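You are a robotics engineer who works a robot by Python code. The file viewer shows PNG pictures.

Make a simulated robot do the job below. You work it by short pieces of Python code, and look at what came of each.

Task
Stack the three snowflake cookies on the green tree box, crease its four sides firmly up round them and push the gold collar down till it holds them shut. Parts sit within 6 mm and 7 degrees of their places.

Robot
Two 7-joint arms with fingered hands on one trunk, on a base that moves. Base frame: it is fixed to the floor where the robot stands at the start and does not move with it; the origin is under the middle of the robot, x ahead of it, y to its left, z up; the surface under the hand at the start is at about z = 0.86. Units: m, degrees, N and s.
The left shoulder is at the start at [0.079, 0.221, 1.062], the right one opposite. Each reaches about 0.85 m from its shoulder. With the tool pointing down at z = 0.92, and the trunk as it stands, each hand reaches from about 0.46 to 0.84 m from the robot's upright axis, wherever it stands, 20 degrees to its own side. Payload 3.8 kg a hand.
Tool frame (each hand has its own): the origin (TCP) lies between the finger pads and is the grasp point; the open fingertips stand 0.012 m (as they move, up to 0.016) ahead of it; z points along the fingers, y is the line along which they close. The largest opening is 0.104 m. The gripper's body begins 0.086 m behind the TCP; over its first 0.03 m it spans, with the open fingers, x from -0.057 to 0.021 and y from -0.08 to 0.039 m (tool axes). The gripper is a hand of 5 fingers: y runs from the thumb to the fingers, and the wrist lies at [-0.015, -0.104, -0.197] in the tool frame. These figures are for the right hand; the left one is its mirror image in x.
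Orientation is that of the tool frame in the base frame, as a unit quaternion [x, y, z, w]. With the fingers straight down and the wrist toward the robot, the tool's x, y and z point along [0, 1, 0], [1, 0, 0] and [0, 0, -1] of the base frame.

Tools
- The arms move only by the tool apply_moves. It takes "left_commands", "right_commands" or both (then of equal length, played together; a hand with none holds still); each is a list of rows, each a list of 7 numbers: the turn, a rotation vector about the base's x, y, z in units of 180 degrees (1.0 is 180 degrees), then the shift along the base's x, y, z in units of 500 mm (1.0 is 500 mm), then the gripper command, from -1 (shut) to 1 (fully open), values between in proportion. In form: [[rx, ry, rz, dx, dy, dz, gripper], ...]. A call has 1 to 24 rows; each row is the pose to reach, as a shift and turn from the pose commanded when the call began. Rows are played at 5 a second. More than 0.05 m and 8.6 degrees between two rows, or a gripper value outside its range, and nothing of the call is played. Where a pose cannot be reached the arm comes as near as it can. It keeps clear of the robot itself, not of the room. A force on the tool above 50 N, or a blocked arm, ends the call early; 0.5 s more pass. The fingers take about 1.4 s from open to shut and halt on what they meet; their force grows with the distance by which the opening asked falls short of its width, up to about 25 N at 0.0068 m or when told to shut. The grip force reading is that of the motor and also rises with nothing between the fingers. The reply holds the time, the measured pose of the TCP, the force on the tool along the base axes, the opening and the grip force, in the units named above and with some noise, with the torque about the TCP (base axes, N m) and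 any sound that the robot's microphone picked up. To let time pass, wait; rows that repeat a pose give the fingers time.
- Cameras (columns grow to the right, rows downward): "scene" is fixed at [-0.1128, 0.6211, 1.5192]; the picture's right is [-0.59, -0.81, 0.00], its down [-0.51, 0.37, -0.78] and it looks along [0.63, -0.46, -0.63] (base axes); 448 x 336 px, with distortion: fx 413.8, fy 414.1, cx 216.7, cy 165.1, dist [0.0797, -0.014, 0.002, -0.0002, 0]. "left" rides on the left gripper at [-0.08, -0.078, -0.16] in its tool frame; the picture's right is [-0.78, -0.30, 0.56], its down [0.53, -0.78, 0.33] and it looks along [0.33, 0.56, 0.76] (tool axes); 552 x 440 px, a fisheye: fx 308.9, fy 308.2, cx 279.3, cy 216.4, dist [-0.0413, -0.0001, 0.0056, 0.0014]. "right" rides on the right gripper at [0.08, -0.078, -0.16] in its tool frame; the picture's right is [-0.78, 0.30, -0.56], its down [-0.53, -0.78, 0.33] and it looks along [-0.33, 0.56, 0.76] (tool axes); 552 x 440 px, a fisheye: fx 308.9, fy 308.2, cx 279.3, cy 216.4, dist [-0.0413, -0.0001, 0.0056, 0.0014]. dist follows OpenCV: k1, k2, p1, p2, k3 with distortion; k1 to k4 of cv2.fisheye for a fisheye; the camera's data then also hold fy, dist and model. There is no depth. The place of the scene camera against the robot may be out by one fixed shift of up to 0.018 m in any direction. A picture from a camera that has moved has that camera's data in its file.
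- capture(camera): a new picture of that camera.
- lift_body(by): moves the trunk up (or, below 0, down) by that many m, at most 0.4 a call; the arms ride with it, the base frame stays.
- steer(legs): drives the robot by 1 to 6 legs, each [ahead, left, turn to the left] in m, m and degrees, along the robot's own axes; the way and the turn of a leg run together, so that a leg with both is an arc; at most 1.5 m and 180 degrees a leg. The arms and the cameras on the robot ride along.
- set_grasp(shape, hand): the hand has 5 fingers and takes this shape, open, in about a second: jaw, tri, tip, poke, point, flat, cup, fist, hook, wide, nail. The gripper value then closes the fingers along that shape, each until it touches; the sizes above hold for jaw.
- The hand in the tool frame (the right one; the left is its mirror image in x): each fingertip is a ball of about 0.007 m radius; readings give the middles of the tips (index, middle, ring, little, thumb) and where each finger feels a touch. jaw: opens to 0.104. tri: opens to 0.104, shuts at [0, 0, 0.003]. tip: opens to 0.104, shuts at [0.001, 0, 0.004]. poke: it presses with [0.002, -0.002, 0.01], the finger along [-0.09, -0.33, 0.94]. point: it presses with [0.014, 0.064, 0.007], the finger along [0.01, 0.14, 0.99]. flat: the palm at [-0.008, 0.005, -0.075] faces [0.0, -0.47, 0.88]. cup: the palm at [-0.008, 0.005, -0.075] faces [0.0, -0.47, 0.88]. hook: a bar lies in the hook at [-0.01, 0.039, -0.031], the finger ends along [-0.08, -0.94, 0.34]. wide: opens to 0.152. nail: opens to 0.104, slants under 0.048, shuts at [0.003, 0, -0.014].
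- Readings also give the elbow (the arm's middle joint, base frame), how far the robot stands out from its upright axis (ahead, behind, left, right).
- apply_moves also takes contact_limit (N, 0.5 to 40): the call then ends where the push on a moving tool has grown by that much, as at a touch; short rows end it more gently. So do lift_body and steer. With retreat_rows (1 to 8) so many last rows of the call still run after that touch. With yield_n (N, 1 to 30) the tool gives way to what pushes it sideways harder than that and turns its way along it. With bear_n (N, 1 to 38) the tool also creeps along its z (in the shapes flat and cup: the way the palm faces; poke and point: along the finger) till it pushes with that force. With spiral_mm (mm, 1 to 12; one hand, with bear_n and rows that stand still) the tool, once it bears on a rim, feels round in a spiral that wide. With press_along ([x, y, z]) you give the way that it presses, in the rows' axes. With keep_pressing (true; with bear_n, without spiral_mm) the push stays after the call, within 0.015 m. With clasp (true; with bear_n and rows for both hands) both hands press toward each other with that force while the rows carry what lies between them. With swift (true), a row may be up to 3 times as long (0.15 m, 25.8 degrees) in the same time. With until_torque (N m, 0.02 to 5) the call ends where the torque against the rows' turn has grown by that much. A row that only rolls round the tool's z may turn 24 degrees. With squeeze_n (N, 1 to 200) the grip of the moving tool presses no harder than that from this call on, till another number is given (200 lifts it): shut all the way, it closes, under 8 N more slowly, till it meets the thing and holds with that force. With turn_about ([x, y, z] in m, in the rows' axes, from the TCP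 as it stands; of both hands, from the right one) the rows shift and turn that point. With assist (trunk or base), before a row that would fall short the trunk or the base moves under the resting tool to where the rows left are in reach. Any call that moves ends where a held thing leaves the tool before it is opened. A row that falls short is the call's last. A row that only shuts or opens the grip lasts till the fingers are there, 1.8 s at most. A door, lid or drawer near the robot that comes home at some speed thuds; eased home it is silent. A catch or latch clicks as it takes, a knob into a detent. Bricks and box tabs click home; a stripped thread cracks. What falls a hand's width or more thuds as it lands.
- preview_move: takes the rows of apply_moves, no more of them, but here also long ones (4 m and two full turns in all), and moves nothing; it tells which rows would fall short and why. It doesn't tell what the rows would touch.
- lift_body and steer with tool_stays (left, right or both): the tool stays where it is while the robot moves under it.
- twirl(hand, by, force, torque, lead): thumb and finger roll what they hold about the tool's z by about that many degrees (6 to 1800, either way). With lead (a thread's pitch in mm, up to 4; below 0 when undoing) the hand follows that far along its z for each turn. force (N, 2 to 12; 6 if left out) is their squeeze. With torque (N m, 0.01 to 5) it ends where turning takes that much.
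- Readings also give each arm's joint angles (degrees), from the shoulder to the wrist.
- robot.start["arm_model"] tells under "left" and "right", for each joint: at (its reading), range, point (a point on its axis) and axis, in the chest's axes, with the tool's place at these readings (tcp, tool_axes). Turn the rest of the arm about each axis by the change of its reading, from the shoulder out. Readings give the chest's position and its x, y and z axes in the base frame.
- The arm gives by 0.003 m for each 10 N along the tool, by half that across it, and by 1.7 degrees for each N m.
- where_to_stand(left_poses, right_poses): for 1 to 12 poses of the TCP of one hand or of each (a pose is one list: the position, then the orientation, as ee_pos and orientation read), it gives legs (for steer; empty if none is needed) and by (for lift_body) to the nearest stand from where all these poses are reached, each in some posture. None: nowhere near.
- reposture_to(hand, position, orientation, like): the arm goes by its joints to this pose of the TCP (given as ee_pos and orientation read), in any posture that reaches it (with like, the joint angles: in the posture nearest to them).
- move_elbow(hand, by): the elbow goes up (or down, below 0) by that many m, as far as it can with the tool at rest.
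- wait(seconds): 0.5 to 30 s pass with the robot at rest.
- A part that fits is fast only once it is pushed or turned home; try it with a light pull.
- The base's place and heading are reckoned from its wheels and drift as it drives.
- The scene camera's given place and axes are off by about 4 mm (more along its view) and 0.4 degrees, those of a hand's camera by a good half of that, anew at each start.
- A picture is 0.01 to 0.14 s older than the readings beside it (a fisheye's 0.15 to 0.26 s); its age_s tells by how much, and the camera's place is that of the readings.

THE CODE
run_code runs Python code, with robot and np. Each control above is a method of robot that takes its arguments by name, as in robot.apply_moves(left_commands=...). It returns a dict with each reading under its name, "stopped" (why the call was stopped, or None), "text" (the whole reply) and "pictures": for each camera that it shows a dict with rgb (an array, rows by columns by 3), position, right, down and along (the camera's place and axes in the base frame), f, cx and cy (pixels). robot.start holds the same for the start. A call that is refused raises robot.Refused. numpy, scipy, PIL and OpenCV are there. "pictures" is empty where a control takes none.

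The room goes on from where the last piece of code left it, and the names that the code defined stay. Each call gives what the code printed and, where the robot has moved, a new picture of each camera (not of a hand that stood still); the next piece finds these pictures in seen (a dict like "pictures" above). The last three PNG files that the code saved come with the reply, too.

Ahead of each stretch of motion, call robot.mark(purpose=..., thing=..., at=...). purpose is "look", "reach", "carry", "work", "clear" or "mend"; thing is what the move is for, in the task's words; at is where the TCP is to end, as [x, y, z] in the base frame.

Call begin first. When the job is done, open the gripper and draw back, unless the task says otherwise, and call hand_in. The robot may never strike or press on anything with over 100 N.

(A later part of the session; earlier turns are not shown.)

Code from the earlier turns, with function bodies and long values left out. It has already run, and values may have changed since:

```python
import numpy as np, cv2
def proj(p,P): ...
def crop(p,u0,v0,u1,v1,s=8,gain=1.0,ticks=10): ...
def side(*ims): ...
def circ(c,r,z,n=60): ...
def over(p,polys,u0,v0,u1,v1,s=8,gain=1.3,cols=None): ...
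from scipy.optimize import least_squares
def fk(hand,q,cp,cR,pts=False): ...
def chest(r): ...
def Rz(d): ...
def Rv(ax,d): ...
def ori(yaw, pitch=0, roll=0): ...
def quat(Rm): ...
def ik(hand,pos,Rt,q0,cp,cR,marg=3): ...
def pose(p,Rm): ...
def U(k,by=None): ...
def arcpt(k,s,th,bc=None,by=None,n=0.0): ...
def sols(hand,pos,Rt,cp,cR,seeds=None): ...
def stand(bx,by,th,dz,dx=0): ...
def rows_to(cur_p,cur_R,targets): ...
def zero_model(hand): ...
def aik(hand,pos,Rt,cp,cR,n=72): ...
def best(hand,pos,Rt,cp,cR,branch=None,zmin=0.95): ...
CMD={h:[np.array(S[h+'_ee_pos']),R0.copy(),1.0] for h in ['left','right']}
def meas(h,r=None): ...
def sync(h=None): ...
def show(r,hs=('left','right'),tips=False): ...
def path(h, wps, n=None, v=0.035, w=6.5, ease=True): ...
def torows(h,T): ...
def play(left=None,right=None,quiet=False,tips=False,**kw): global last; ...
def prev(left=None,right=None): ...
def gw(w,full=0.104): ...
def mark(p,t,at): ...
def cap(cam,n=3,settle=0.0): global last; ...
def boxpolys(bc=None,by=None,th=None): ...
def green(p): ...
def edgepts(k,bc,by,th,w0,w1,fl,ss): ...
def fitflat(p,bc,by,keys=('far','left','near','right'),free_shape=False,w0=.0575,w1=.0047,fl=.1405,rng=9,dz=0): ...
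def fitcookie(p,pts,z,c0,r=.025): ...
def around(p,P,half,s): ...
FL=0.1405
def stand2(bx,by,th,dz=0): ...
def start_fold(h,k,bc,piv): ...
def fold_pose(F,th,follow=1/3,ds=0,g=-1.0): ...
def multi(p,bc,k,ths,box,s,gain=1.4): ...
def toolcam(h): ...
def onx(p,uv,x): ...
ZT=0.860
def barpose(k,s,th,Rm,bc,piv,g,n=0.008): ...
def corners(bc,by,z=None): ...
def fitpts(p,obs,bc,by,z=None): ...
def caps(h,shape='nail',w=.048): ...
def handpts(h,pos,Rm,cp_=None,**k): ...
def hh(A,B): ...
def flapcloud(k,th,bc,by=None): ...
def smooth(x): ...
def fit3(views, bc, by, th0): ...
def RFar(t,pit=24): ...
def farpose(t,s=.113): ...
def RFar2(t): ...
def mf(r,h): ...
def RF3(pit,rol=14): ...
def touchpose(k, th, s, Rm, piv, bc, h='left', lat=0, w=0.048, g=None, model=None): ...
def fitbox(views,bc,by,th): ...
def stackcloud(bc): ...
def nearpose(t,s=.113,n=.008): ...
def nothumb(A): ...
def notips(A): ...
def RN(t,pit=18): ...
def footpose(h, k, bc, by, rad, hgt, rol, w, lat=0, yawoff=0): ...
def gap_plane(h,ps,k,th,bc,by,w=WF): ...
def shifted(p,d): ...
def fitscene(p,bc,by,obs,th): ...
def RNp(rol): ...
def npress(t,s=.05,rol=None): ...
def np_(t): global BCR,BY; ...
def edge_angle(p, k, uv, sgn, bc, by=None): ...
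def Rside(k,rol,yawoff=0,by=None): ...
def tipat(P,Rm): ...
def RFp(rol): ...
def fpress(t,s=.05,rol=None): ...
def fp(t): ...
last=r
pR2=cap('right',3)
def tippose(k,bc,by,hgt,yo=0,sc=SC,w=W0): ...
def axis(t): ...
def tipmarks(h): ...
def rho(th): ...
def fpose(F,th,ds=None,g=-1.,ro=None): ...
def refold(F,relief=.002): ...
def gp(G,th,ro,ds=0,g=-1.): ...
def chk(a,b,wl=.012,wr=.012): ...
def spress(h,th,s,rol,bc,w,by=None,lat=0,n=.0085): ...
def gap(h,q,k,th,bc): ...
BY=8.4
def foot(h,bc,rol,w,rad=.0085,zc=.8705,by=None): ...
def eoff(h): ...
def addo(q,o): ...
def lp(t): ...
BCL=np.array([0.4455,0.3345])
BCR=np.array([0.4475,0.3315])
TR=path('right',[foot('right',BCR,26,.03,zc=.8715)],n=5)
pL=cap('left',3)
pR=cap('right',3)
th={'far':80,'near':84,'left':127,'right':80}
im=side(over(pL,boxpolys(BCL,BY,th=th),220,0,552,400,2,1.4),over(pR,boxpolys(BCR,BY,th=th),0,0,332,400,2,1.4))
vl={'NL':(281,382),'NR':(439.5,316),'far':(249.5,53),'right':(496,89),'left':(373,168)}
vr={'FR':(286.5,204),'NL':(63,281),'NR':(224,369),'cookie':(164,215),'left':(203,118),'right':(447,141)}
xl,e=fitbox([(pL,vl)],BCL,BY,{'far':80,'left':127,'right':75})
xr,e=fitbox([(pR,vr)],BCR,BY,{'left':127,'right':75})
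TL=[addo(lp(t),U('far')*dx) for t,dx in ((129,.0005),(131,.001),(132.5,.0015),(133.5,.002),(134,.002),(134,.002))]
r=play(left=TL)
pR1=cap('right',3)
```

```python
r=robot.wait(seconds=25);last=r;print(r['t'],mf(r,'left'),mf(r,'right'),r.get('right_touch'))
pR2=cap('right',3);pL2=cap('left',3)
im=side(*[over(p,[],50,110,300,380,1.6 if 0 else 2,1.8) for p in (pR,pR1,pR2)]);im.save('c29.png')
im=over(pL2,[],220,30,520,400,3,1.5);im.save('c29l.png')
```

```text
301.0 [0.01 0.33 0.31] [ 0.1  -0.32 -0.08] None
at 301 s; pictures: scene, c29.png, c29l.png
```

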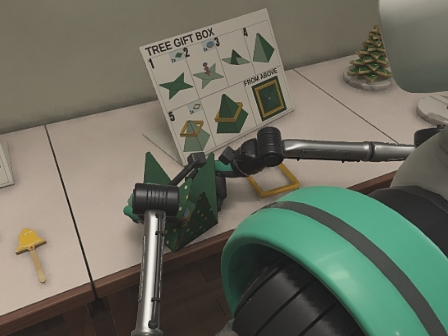

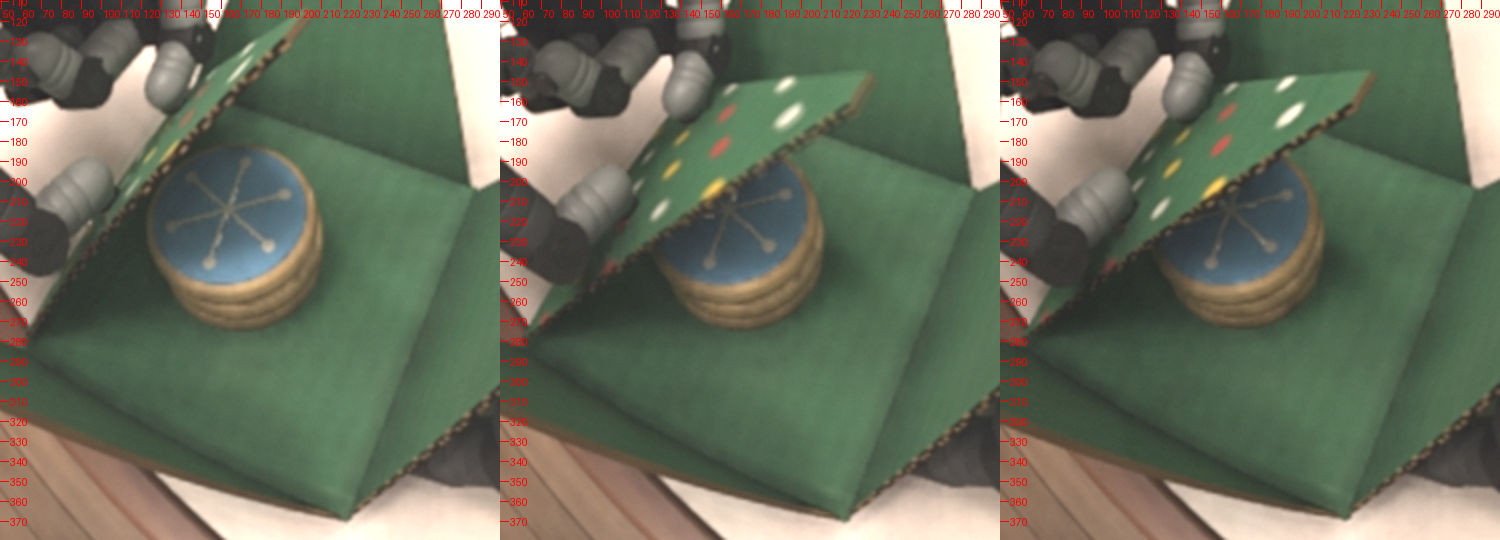

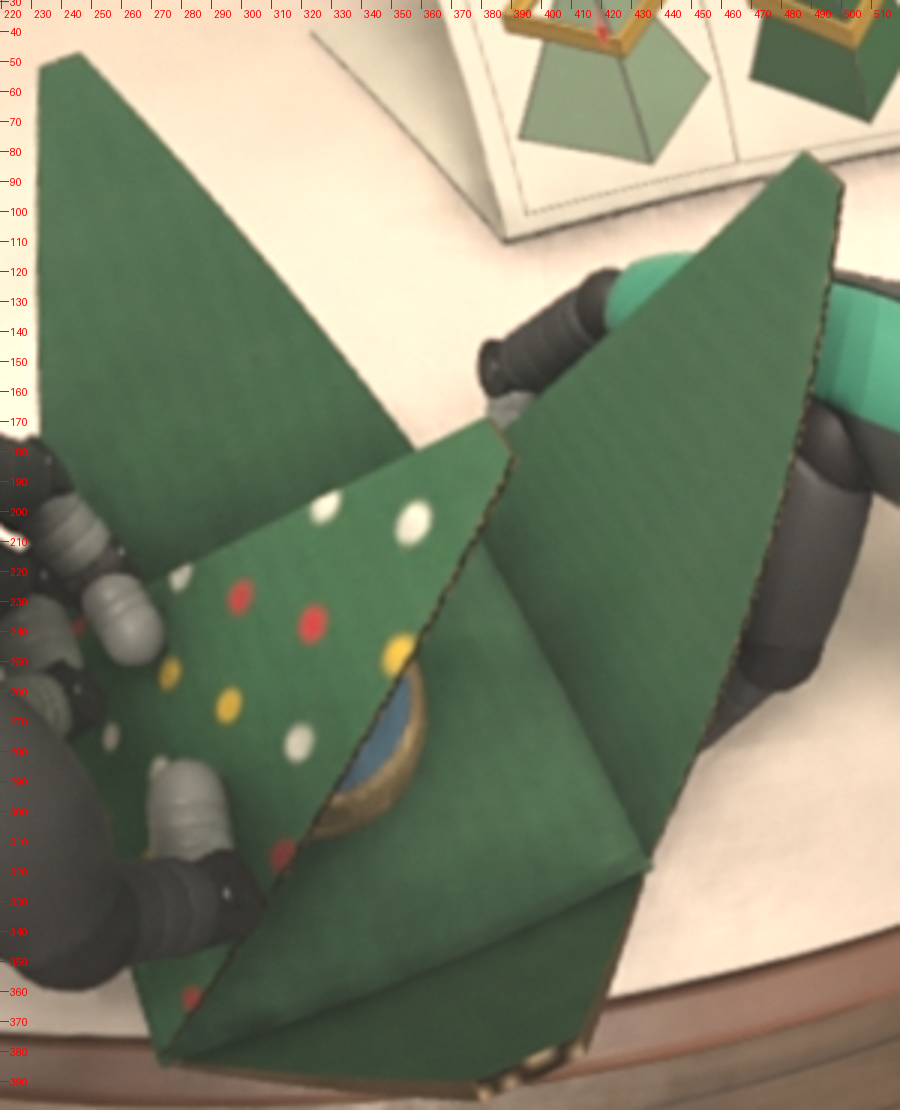

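```python
vl={'NL':(274.5,385),'NR':(437,318),'far':(239.5,49.5),'right':(494,86),'left':(387.5,175.5)}
xl,e=fitbox([(pL2,vl)],BCL,BY,{'far':80,'left':134,'right':75});print(xl,e)
BCL=np.array([0.4395,0.3365]);BCR=np.array([0.441,0.3325]);BY=7.8
oL=np.array([0,.001,-.001]);oR=np.zeros(3)
def lp(t):return addo(spress('left',t,.05,25-3*smooth((t-95)/35),BCL,.024,lat=.003),oL)
def rp(t):return addo(spress('right',t,.05,26-4*smooth((t-95)/35),BCR,.024,lat=.002),oR)
LF=foot('left',BCL,25,.03,rad=.0095,zc=.8705);LF=addo(LF,oL+U('far')*.003)
print(lp(134)[0],CMD['left'][0])
TL=[lp(t) for t in (131,124,114,103,93,86)]
sv=list(CMD['left']);CMD['left']=list(TL[-1]);TL+=path('left',[LF],n=5);CMD['left']=sv
TL+=[TL[-1]]*2
TR=[tuple(CMD['right'])]*6+path('right',[rp(80)],n=5)
TR+=[TR[-1]]*2
print([chk(a,b,.026,.03) for a,b in zip(TL,TR)]);print(chk(LF,rp(136),.03,.024))
prev(left=TL,right=TR)
mark('work','right side of the tree box',TR[-1][0])
r=play(left=TL,right=TR,tips=True)
pL=cap('left',3);pR=cap('right',3)
th={'far':80,'near':84,'left':85,'right':80}
im=side(over(pL,boxpolys(BCL,BY,th=th),170,0,552,400,2,1.4),over(pR,boxpolys(BCR,BY,th=th),0,0,382,400,2,1.4));im.save('c30.png')
```

```text
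[  0.4387   0.337    8.0889  80.2056 134.1754  74.909    0.4387   0.337 ] [-0.6  1.8 -0.9  2.9  0.2 -0.1  0.2 -2.3  0.7 -2.1 -0.   0. ]
[0.4398 0.3651 0.8875] [0.4415 0.3615 0.8885]
[[44, 19, 5, 24, 14], [51, 19, 7, 24, 14], [63, 20, 14, 24, 14], [76, 24, 22, 24, 14], [86, 29, 27, 24, 14], [92, 33, 31, 24, 14], [91, 31, 29, 25, 17], [90, 27, 25, 29, 23], [92, 23, 21, 33, 29], [94, 20, 18, 36, 34], [95, 18, 16, 38, 36], [95, 18, 16, 38, 36], [95, 18, 16, 38, 36]]
[36, 17, 15, 19, 5]
every row is in reach
left fingertips at the last pose, as now bent (base frame): [[0.453, 0.407, 0.87], [0.428, 0.429, 0.897], [0.421, 0.445, 0.897], [0.418, 0.459, 0.898], [0.414, 0.403, 0.872]]
right fingertips at the last pose, as now bent (base frame): [[0.477, 0.261, 0.907], [0.454, 0.234, 0.933], [0.454, 0.215, 0.932], [0.455, 0.202, 0.934], [0.432, 0.254, 0.908]]
t 304.0 stopped None
left pos [0.4334 0.4021 0.8568] err [-1.4  0.5  1.3] rot [-0.1 -0.1  0.1] F [-0.8, 0.2, -0.3] w 0.0299 gf 0.1 q [8.3, 31.8, -20.2, 114.0, 27.8, -60.8, 44.4] el [0.0229, 0.6194, 0.974]
   tips [[-0.0021, 0.0227, -0.0139], [0.0096, -0.0024, -0.0485], [0.0253, -0.0066, -0.0551], [0.0373, -0.0081, -0.0615], [-0.0008, -0.0232, -0.0155]]
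right pos [0.4546 0.261  0.8947] err [ 0.9 -0.6  0.1] rot [0.  0.1 0.3] F [0.2, -0.8, 0.3] w 0.023 gf 0.7 q [41.3, 36.4, -55.9, 107.6, -145.3, 57.1, -117.6] el [0.1709, -0.119, 1.0378]
   tips [[0.0027, 0.0185, -0.0142], [-0.0076, -0.0045, -0.051], [-0.0249, -0.0059, -0.0593], [-0.0373, -0.0068, -0.0654], [0.0022, -0.0183, -0.0158]]
    left_mean force: [-0.04, 0.34, 0.09] | right_mean force: [0.17, -0.29, -0.3] | left joints allow a turn about the tool's z of: [200.0, -80.0] | right joints allow a turn about the tool's z of: [340.0, -30.0]
at 304 s; pictures: scene, right, left, c30.png
```

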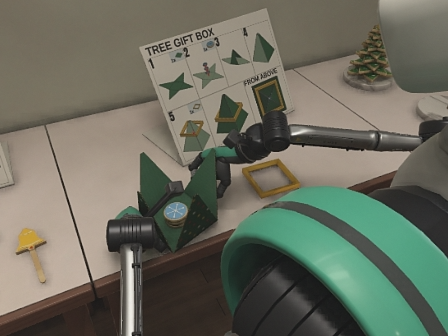

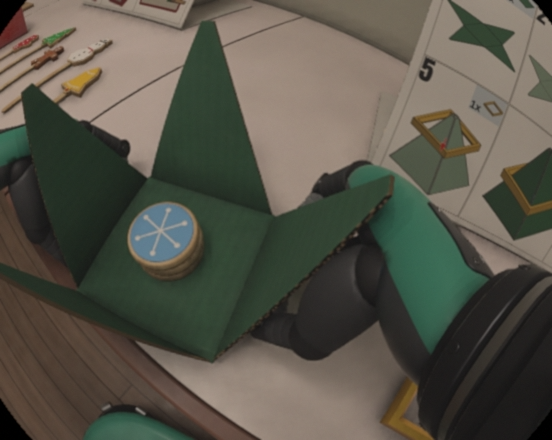

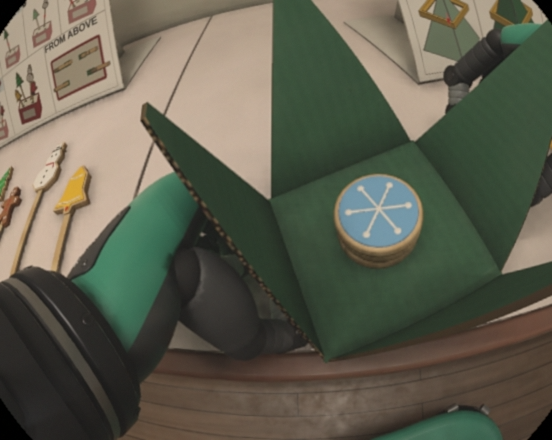

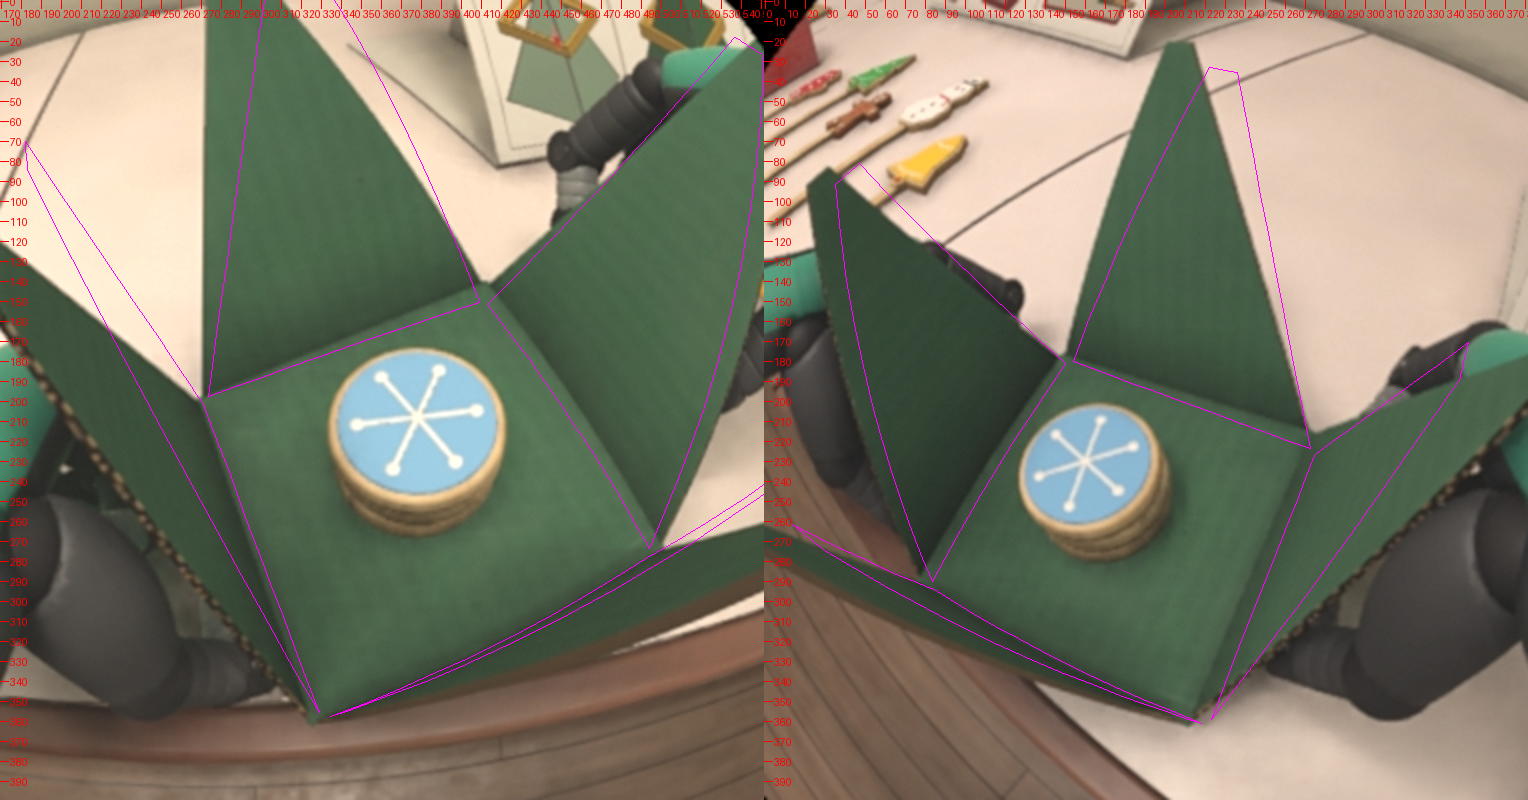

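```python
def fit6(p,o,bc,by,th):
    ks=list(th)
    def mod(x,n):
        if n in('FL','FR','NL','NR'):P=corners(np.zeros(2),0)[n]
        elif n=='cookie':P=np.r_[.0015,.002,ZT+.0325]
        else:P=arcpt(n,FL,x[6+ks.index(n)],np.zeros(2),0)
        P=P-[0,0,ZT];return np.r_[x[:2],ZT+x[2]]+Rz(x[3])@Rv([1,0,0],x[4])@Rv([0,1,0],x[5])@P
    f=lambda x:np.concatenate([proj(p,mod(x,n))-uv for n,uv in o.items()]+[[(x[6+ks.index(k)]-v)*1.5 for k,v in (('far',80),('near',84)) if k in ks]])
    s=least_squares(f,[bc[0],bc[1],0,by,0,0]+[th[k] for k in ks],x_scale=[.001]*3+[.5]*(3+len(ks)));return s.x.round(4),s.fun.round(1)
vl={'FL':(271.5,199),'FR':(412.5,140.5),'NL':(327,361),'NR':(501,272),'cookie':(378.5,208),'left':(145,111)}
vr={'FL':(149,177),'FR':(273.5,216),'NL':(79,288),'NR':(212,362),'cookie':(161,230.5),'far':(208,21.5),'left':(27,88),'right':(393,185)}
print(fit6(pL,vl,BCL,BY,{'left':82}));print(fit6(pR,vr,BCR,BY,{'far':80,'left':82,'right':72}))
```

```text
(array([ 0.4396,  0.3375,  0.004 ,  7.0973, -6.8827, -0.5879, 86.6354]), array([-0.8,  0.9,  0.6, -0.6,  0.9, -1.5, -0.1,  0.7, -0.3,  0.8, -0.2, -0.3]))
(array([ 0.4401,  0.3359,  0.0062,  6.652 , -5.8124, -0.4427, 78.9687, 85.0205, 67.069 ]), array([ 1.2,  0.6,  0.5,  1. , -0.2,  1.8,  1.2, -1.7, -0.7, -0.4, -1.1,  0. , -0.3, -2.3, -0.5,  0.7, -1.5]))
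at 304 s; pictures: none, as the robot has not moved
```

```python
BCL=np.array([0.4395,0.3368]);BCR=np.array([0.4403,0.3345]);BY=7.0
def rp(t,s=.038):return addo(spress('right',t,s,26-4*smooth((t-95)/35),BCR,.024,lat=-.001),oR)
print(CMD['right'][0],rp(76,.05)[0])
TR=[rp(76,.047),rp(77,.043),rp(79,.0395),rp(83,.037),rp(90,.036),rp(98,.036),rp(106,.036),rp(113,.0365),rp(119,.037),rp(123,.038),rp(125,.0385)]
TR+=[TR[-1]]*3
print(np.array([q[0] for q in TR]).round(4));print([chk(tuple(CMD['left']),b,.03,.024) for b in TR+[rp(136,.04)]])
mark('mend','right side of the tree box',TR[-1][0])
r=play(right=TR,tips=True)
pL=cap('left',3);pR=cap('right',3)
th={'far':80,'near':84,'left':84,'right':125}
im=side(over(pL,boxpolys(BCL,BY,th=th),120,0,552,400,2,1.4),over(pR,boxpolys(BCR,BY,th=th),0,0,382,400,2,1.4));im.save('c31.png')
```

```text
[0.4537 0.2616 0.8946] [0.4495 0.2598 0.8933]
[[0.4494 0.2605 0.8904]
 [0.4492 0.2622 0.8869]
 [0.4489 0.2643 0.884 ]
 [0.4486 0.2672 0.8826]
 [0.448  0.2716 0.8829]
 [0.4474 0.2766 0.8837]
 [0.4468 0.2815 0.8838]
 [0.4463 0.2859 0.8837]
 [0.4458 0.2897 0.8832]
 [0.4454 0.2926 0.8831]
 [0.4453 0.2941 0.883 ]
 [0.4453 0.2941 0.883 ]
 [0.4453 0.2941 0.883 ]
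 [0.4453 0.2941 0.883 ]]
[[94, 16, 16, 36, 39], [92, 16, 16, 34, 36], [89, 16, 16, 31, 34], [86, 16, 16, 29, 31], [82, 16, 16, 26, 29], [77, 16, 16, 23, 26], [69, 16, 16, 20, 22], [61, 16, 16, 18, 18], [54, 16, 16, 16, 15], [49, 16, 16, 16, 13], [47, 16, 16, 15, 12], [47, 16, 16, 15, 12], [47, 16, 16, 15, 12], [47, 16, 16, 15, 12], [38, 16, 16, 15, 8]]
t 306.2 stopped stopped in row 9 (right hand): the held thing left the tool; the commanded pose is now the measured one
right pos [0.447  0.2819 0.8819] err [0. 0. 0.] rot [0. 0. 0.] F [1.0, -0.7, -0.3] w 0.0235 gf 0.1 q [40.8, 32.6, -58.2, 106.8, -151.7, 59.1, -113.8] el [0.1782, -0.1007, 1.0283]
   tips [[0.003, 0.0196, -0.0143], [-0.0078, -0.0038, -0.0468], [-0.0246, -0.0074, -0.0557], [-0.0362, -0.0084, -0.0623], [0.0022, -0.0198, -0.0152]]
    left_touch: [-, -, -, -, [-0.0086, -0.0185, -0.0082]] | right_touch: [[0.006, 0.0149, -0.0062], -, -, -, [0.0079, -0.0159, -0.0085]] | right joints allow a turn about the tool's z of: [340.0, -40.0] | stopped in row 9 (right hand): the held thing left the tool; the commanded pose is now the measured one
at 306 s; pictures: scene, right, c31.png
```

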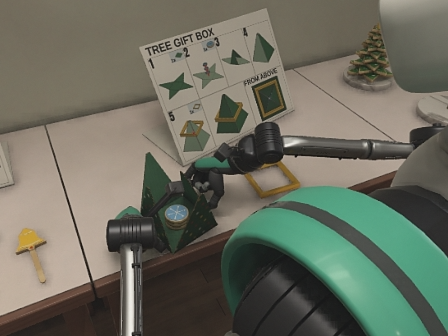

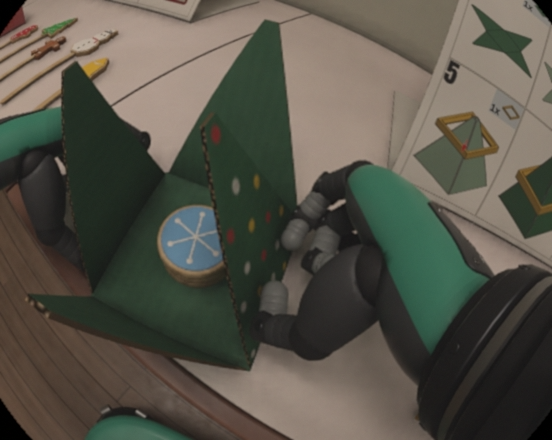

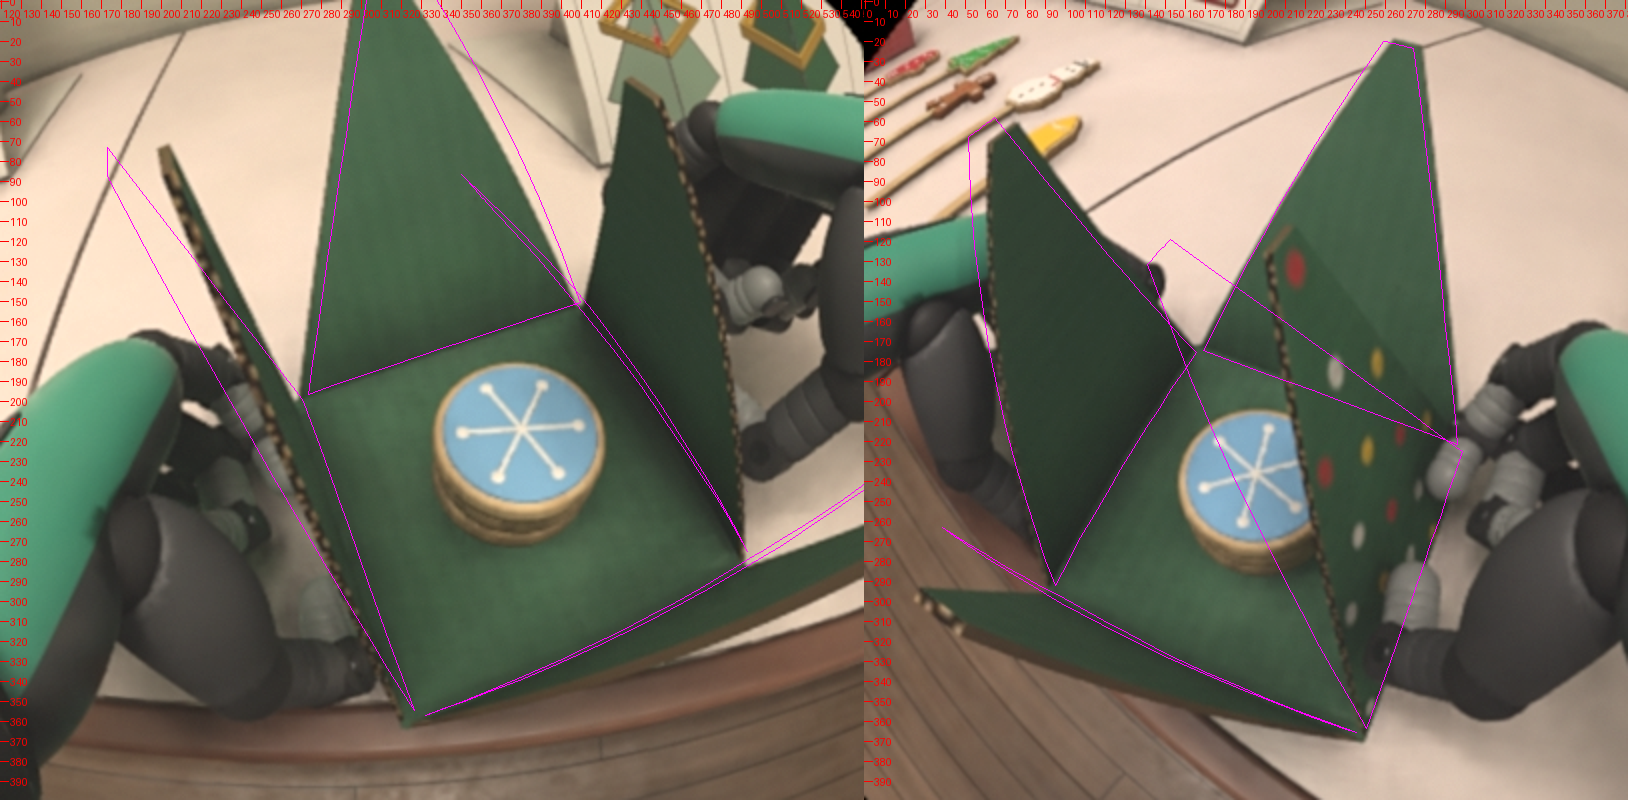

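```python
CMD['right'][2]=gw(.024)
print(CMD['right'][0],rp(107,.036)[0])
TR=[rp(111,.036),rp(116,.037),rp(121,.038),rp(124.5,.039),rp(127,.04)];TR+=[TR[-1]]*3
mark('work','right side of the tree box',TR[-1][0])
r=play(right=TR,tips=True)
pL=cap('left',3);pR=cap('right',3)
th={'far':80,'near':84,'left':84,'right':128}
im=side(over(pL,boxpolys(BCL,BY,th=th),160,0,552,400,2,1.4),over(pR,boxpolys(BCR,BY,th=th),0,0,382,400,2,1.4));im.save('c32.png')
```

```text
[0.447  0.2819 0.8819] [0.4467 0.2821 0.8837]
t 308.1 stopped None
right pos [0.4447 0.2977 0.8843] err [-0.3  1.5  0.6] rot [-0.1  0.2 -0. ] F [0.1, -1.2, 0.2] w 0.0244 gf 0.0 q [42.9, 29.2, -59.9, 105.6, -153.5, 63.4, -113.1] el [0.1835, -0.0833, 1.0278]
   tips [[0.0026, 0.0188, -0.0143], [-0.0078, -0.0038, -0.0468], [-0.0246, -0.0074, -0.0557], [-0.0362, -0.0084, -0.0623], [0.0022, -0.0198, -0.0152]]
    left_mean force: [-0.17, 0.67, -0.01] | left_touch: [-, -, -, -, [-0.0074, -0.018, -0.0079]] | right_mean force: [-0.11, -0.37, 0.55] | right_touch: [-, -, -, -, [0.0075, -0.0156, -0.0077]] | right joints allow a turn about the tool's z of: [340.0, -40.0]
at 308 s; pictures: scene, right, c32.png
```

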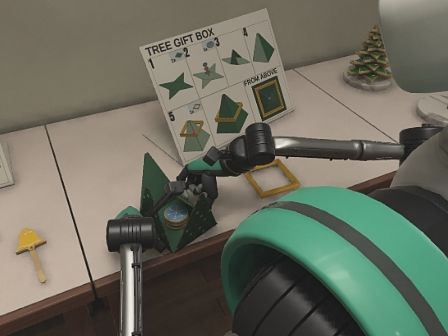

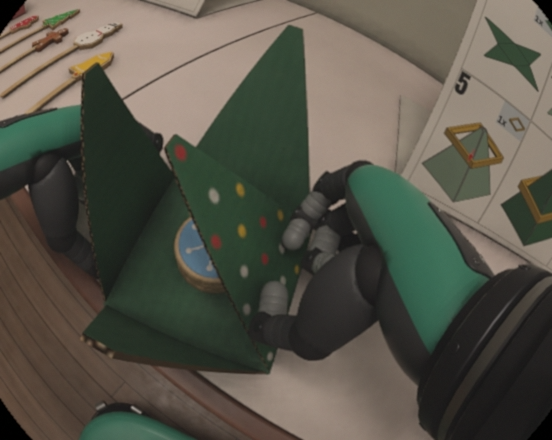

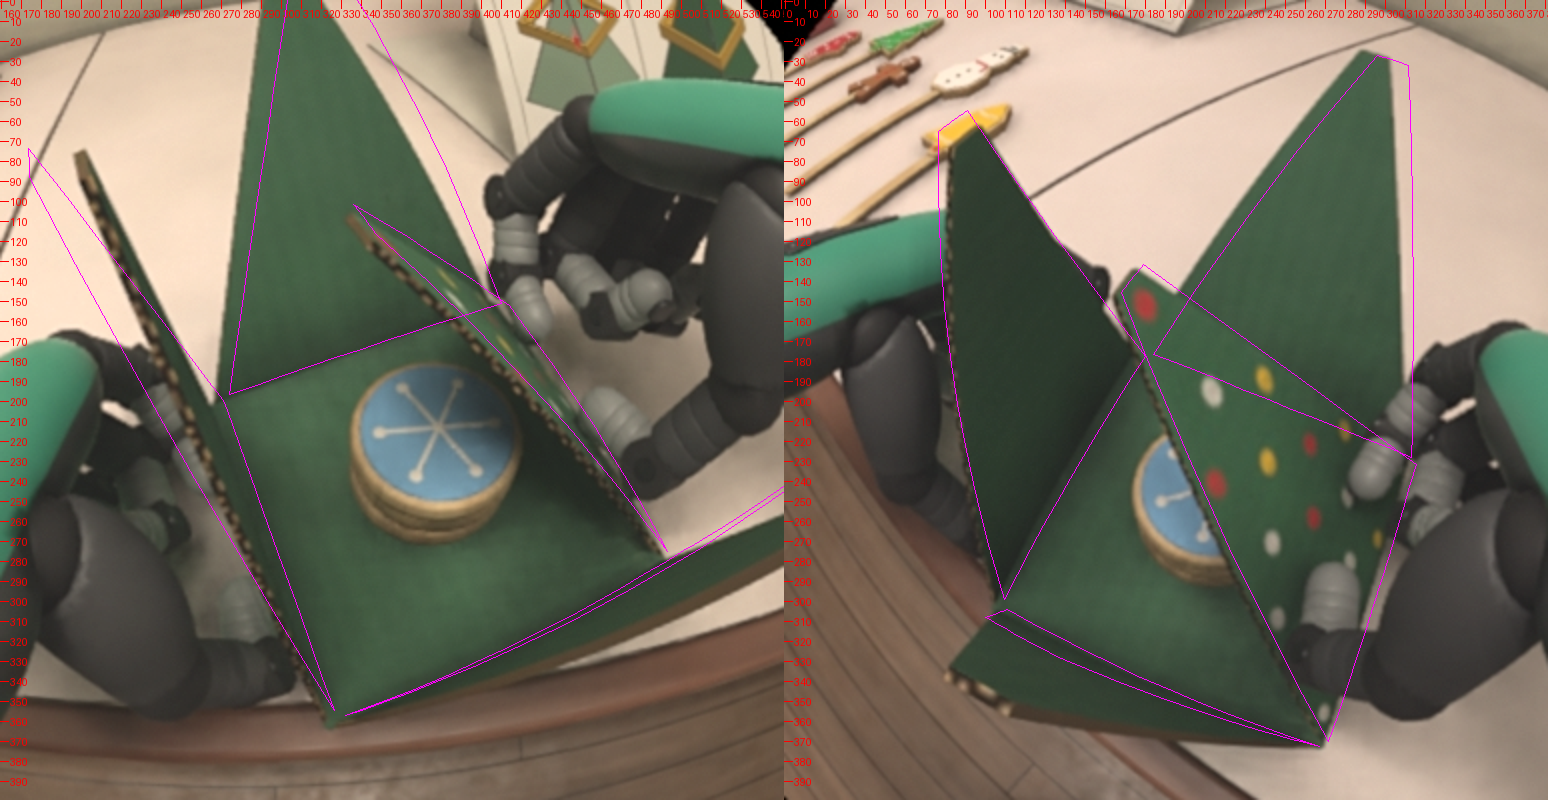

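```python
TR=[rp(129,.04),rp(131,.04),rp(132.5,.04),rp(134,.04)];TR+=[TR[-1]]*3
r=play(right=TR)
F=r.get('right_mean force',r['right_contact_force'])
pL1=cap('left',3)
if np.linalg.norm(F)<2.0:
    r=robot.wait(seconds=30);last=r;print(r['t'],mf(r,'left'),mf(r,'right'))
pL2=cap('left',3);pR2=cap('right',3)
im=side(*[over(p,[],290,90,500,300,2,1.8) for p in (pL,pL1,pL2)]);im.save('c33.png')
im=over(pL2,boxpolys(BCL,BY,th={'far':80,'near':84,'left':88,'right':135}),170,40,552,380,3,1.5);im.save('c33l.png')
```

```text
t 309.7 stopped None
right pos [0.4442 0.3015 0.8834] err [-0.3  1.   2.1] rot [-0.1  0.1 -0. ] F [-0.4, -0.7, 1.2] w 0.0238 gf 0.0 q [42.9, 28.6, -60.2, 105.2, -154.0, 63.4, -112.8] el [0.1847, -0.0784, 1.0237]
    left_mean force: [-0.52, 0.68, -0.18] | left_touch: [-, -, -, -, [-0.009, -0.017, -0.0086]] | right_mean force: [0.34, -0.48, 0.78] | right_touch: [[0.0065, 0.015, -0.0061], -, -, -, -] | right joints allow a turn about the tool's z of: [340.0, -40.0]
339.7 [-0.08  0.49  0.06] [ 0.1  -0.42  0.48]
at 340 s; pictures: scene, right, c33.png, c33l.png
```

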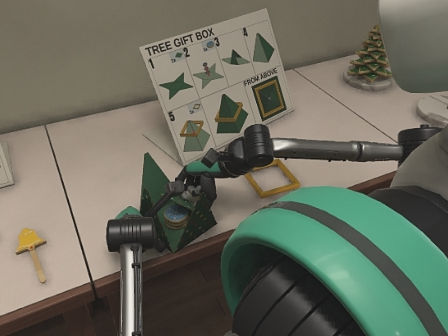

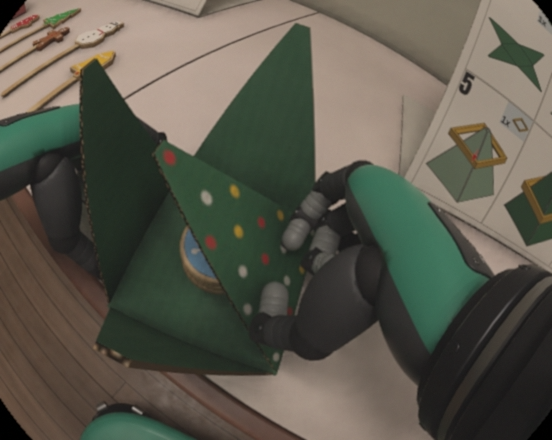

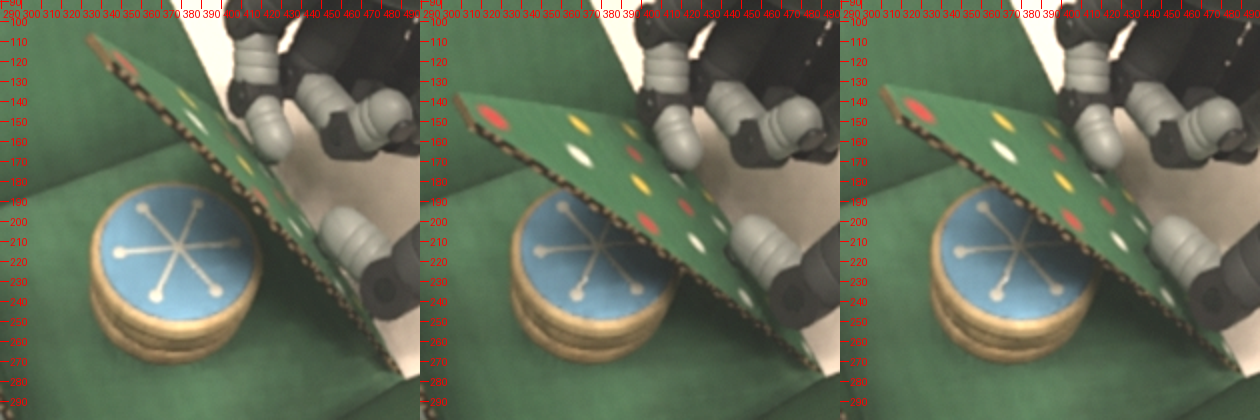

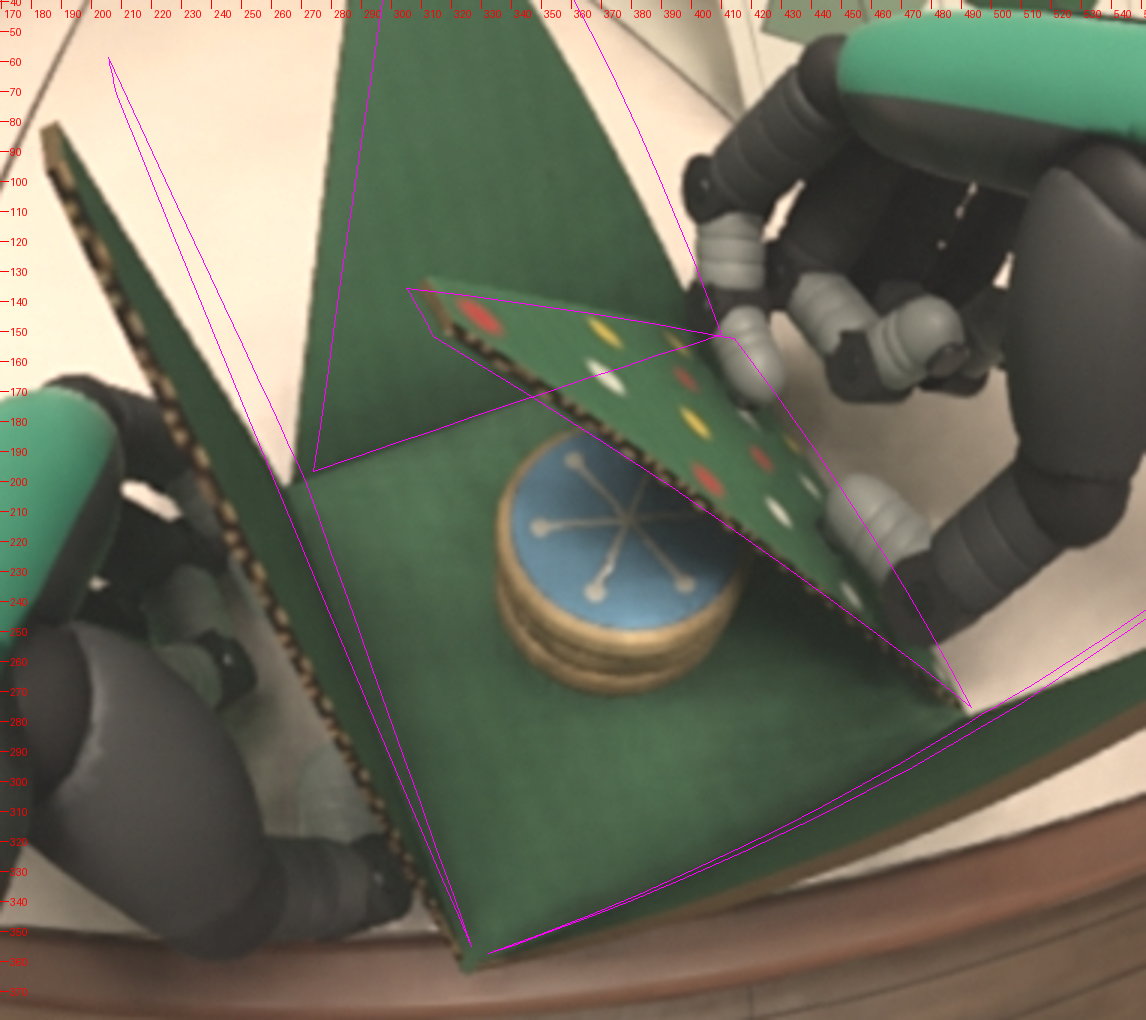

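```python
vl={'FL':(265.5,202),'NL':(326,363),'NR':(493,278),'cookie':(379,213),'left':(187,87),'right':(316.5,141)}
print(fit6(pL2,vl,BCL,BY,{'left':86,'right':134}))
xl,e=fitbox([(pL2,vl)],BCL,BY,{'left':86,'right':134});print(xl,e)
vr={'NL':(107,303),'NR':(276,375),'far':(298.5,27),'left':(90,67),'right':(159.5,146.5),'near':(108,355)}
xr,e=fitbox([(pR2,vr)],BCR,BY,{'far':80,'near':84,'left':86,'right':134});print(xr,e)
BCL=np.array([0.4385,0.3385]);BCR=np.array([0.4400,0.3360]);BY=8.0
def gpose(rad,hgt,rol,g,lat=.002,bc=None,by=None):
    bc=BCL if bc is None else bc;by=BY if by is None else by
    return (np.r_[bc,ZT+hgt]+U('left',by)*rad+U('far',by)*lat,Rside('left',rol,0,by),g)
TL=[tuple(CMD['left'])]*6+path('left',[(CMD['left'][0]+U('left')*.012+[0,0,.012],Rside('left',38),None),gpose(.09,.05,62,None),gpose(.093,.064,82,None)],n=10)
def rp(t,s=.038):return addo(spress('right',t,s,26-4*smooth((t-95)/35),BCR,.024,lat=-.001),oR)
print(rp(134,.04)[0],CMD['right'][0])
TR=[rp(t,s) for t,s in ((130,.0395),(122,.038),(112,.036),(101,.034),(92,.031))]
sv=list(CMD['right']);CMD['right']=list(TR[-1]);RF=foot('right',BCR,26,.03,rad=.0095,zc=.8715);TR+=path('right',[RF],n=4);CMD['right']=sv
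TR+=[TR[-1]]*(len(TL)-len(TR))
for a,b in zip(TL,TR):
    A=handpts('left',a[0],a[1],w=.03);print(a[0].round(3),round(((A[0][:,2]-A[1]).min()-ZT)*1000),hh(A,flapcloud('left',80,BCL))[0],b[0].round(3),chk(a,b,.03,.03))
prev(left=TL+[gpose(.05,.062,82,1),gpose(.01,.062,82,1),gpose(-.025,.062,82,1)],right=TR)
```

```text
(array([  0.4389,   0.3398,  -0.0001,   8.5774,  -0.7397,  -1.6365,  87.3666, 131.8757]), array([-0.5, -0.5,  0.9,  0. , -0.9,  0.4,  1.1,  0.5,  0.1,  0.2, -0.6, -0.5]))
[  0.437    0.3394   9.03    86.4531 132.6489   0.4395   0.3428] [ 0.3  2.7  3.2  3.   1.4  1.1  0.   0.  -2.5 -5.1 -1.  -0.9  0.   0. ]
[  0.4377   0.3381   8.5284  80.1977  81.5025  87.5938 130.9875   0.4377   0.3381] [ 0.1  4.6 -3.4  0.1  0.4  0.5  0.5 -3.3 -0.8 -2.1  0.9  0.3 -0.  -0. ]
[0.4448 0.3021 0.8813] [0.4445 0.3005 0.8813]
[0.435 0.402 0.856] -1 0 [0.445 0.299 0.882] [42, 17, 13, 13, 7]
[0.435 0.402 0.856] -1 0 [0.446 0.294 0.883] [50, 17, 13, 14, 11]
[0.435 0.402 0.856] -1 0 [0.447 0.287 0.883] [62, 17, 13, 16, 17]
[0.435 0.402 0.856] -1 0 [0.448 0.28  0.882] [74, 17, 13, 20, 22]
[0.435 0.402 0.856] -1 0 [0.449 0.274 0.878] [80, 17, 13, 22, 24]
[0.435 0.402 0.856] -1 0 [0.449 0.274 0.874] [80, 17, 13, 21, 23]
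[0.434 0.405 0.858] 1 3 [0.449 0.273 0.867] [94, 19, 16, 19, 21]
[0.434 0.411 0.864] 4 10 [0.45  0.273 0.861] [122, 26, 23, 18, 19]
[0.432 0.416 0.872] 6 15 [0.45  0.273 0.858] [142, 33, 30, 17, 18]
[0.431 0.421 0.885] 12 19 [0.45  0.273 0.858] [150, 41, 40, 17, 18]
[0.429 0.425 0.898] 19 22 [0.45  0.273 0.858] [157, 50, 50, 17, 18]
[0.428 0.428 0.909] 23 24 [0.45  0.273 0.858] [163, 56, 56, 17, 18]
[0.428 0.429 0.915] 23 26 [0.45  0.273 0.858] [166, 60, 60, 17, 18]
[0.428 0.43  0.92 ] 22 27 [0.45  0.273 0.858] [169, 63, 63, 17, 18]
[0.428 0.431 0.923] 20 28 [0.45  0.273 0.858] [170, 64, 64, 17, 18]
[0.428 0.431 0.924] 17 28 [0.45  0.273 0.858] [170, 64, 64, 17, 18]
every row is in reach
left fingertips at the last pose, as now bent (base frame): [[0.463, 0.331, 0.928], [0.433, 0.362, 0.922], [0.428, 0.371, 0.907], [0.426, 0.379, 0.896], [0.418, 0.326, 0.928]]
right fingertips at the last pose, as now bent (base frame): [[0.469, 0.273, 0.872], [0.45, 0.246, 0.897], [0.45, 0.227, 0.897], [0.45, 0.214, 0.899], [0.431, 0.267, 0.873]]
at 340 s; pictures: scene
```

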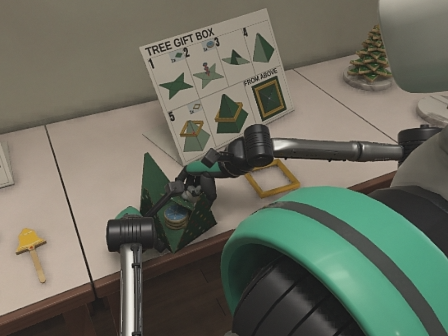

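```python
mark('reach','near and far sides of the tree box',TL[-1][0])
r=play(left=TL,right=TR,tips=False)
print(r['stopped'])
```

```text
t 343.2 stopped None
left pos [0.4264 0.431  0.9262] err [-1.1  0.1  2.2] rot [0.  0.2 0.1] F [0.8, 0.0, -0.3] w 0.03 gf 0.0 q [-4.3, 25.0, 2.4, 99.3, 104.6, -46.0, 3.5] el [-0.031, 0.5964, 0.9591]
right pos [0.4498 0.2744 0.859 ] err [-0.1  1.6  1.4] rot [-0.2  0.1 -0.1] F [0.3, 0.1, 0.8] w 0.0304 gf 0.0 q [39.6, 34.0, -59.0, 103.8, -149.9, 53.3, -115.9] el [0.1682, -0.1073, 1.0245]
    left joints allow a turn about the tool's z of: [100.0, -180.0] | right joints allow a turn about the tool's z of: [340.0, -30.0]
None
at 343 s; pictures: scene, right, left
```

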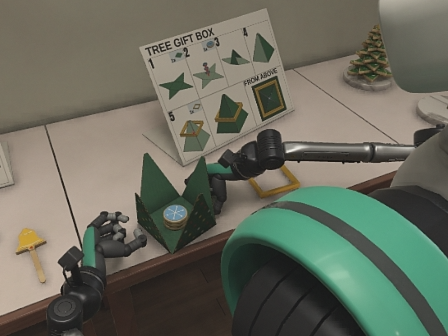

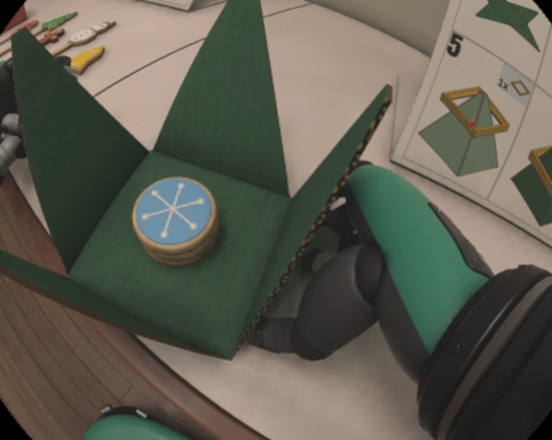

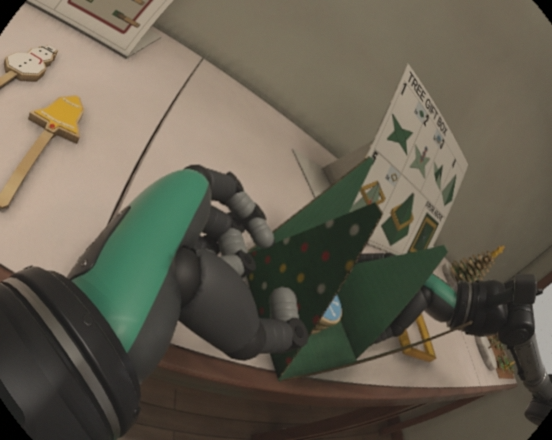

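```python
r=robot.set_grasp(shape='wide',hand='left');last=r;CMD['left'][2]=1.0;show(r,('left',),True)
pL=cap('left',3);pR=cap('right',3);ps=cap('scene',3)
th={'far':80,'near':82,'left':82,'right':82}
im=over(pL,boxpolys(BCL,BY,th=th),130,100,500,440,3,1.5);im.save('c34l.png')
im=over(pR,boxpolys(BCR,BY,th=th),0,0,420,400,2,1.5);im.save('c34r.png')
im=over(ps,[],40,130,260,310,5,1.5);im.save('c34s.png')
```

```text
t 344.1 stopped None
left pos [0.4265 0.4309 0.9266] err [-1.   0.   2.6] rot [0.  0.2 0.1] F [0.6, 0.1, 0.2] w 0.1491 gf 0.1 q [-4.3, 25.0, 2.4, 99.4, 104.6, -46.0, 3.5] el [-0.031, 0.5964, 0.9591]
   tips [[-0.0048, 0.08, -0.0131], [0.0106, 0.0827, -0.0113], [0.0285, 0.0786, -0.0141], [0.047, 0.0701, -0.0285], [0.0014, -0.0822, -0.013]]
at 344 s; pictures: scene, left, c34l.png, c34r.png, c34s.png
```

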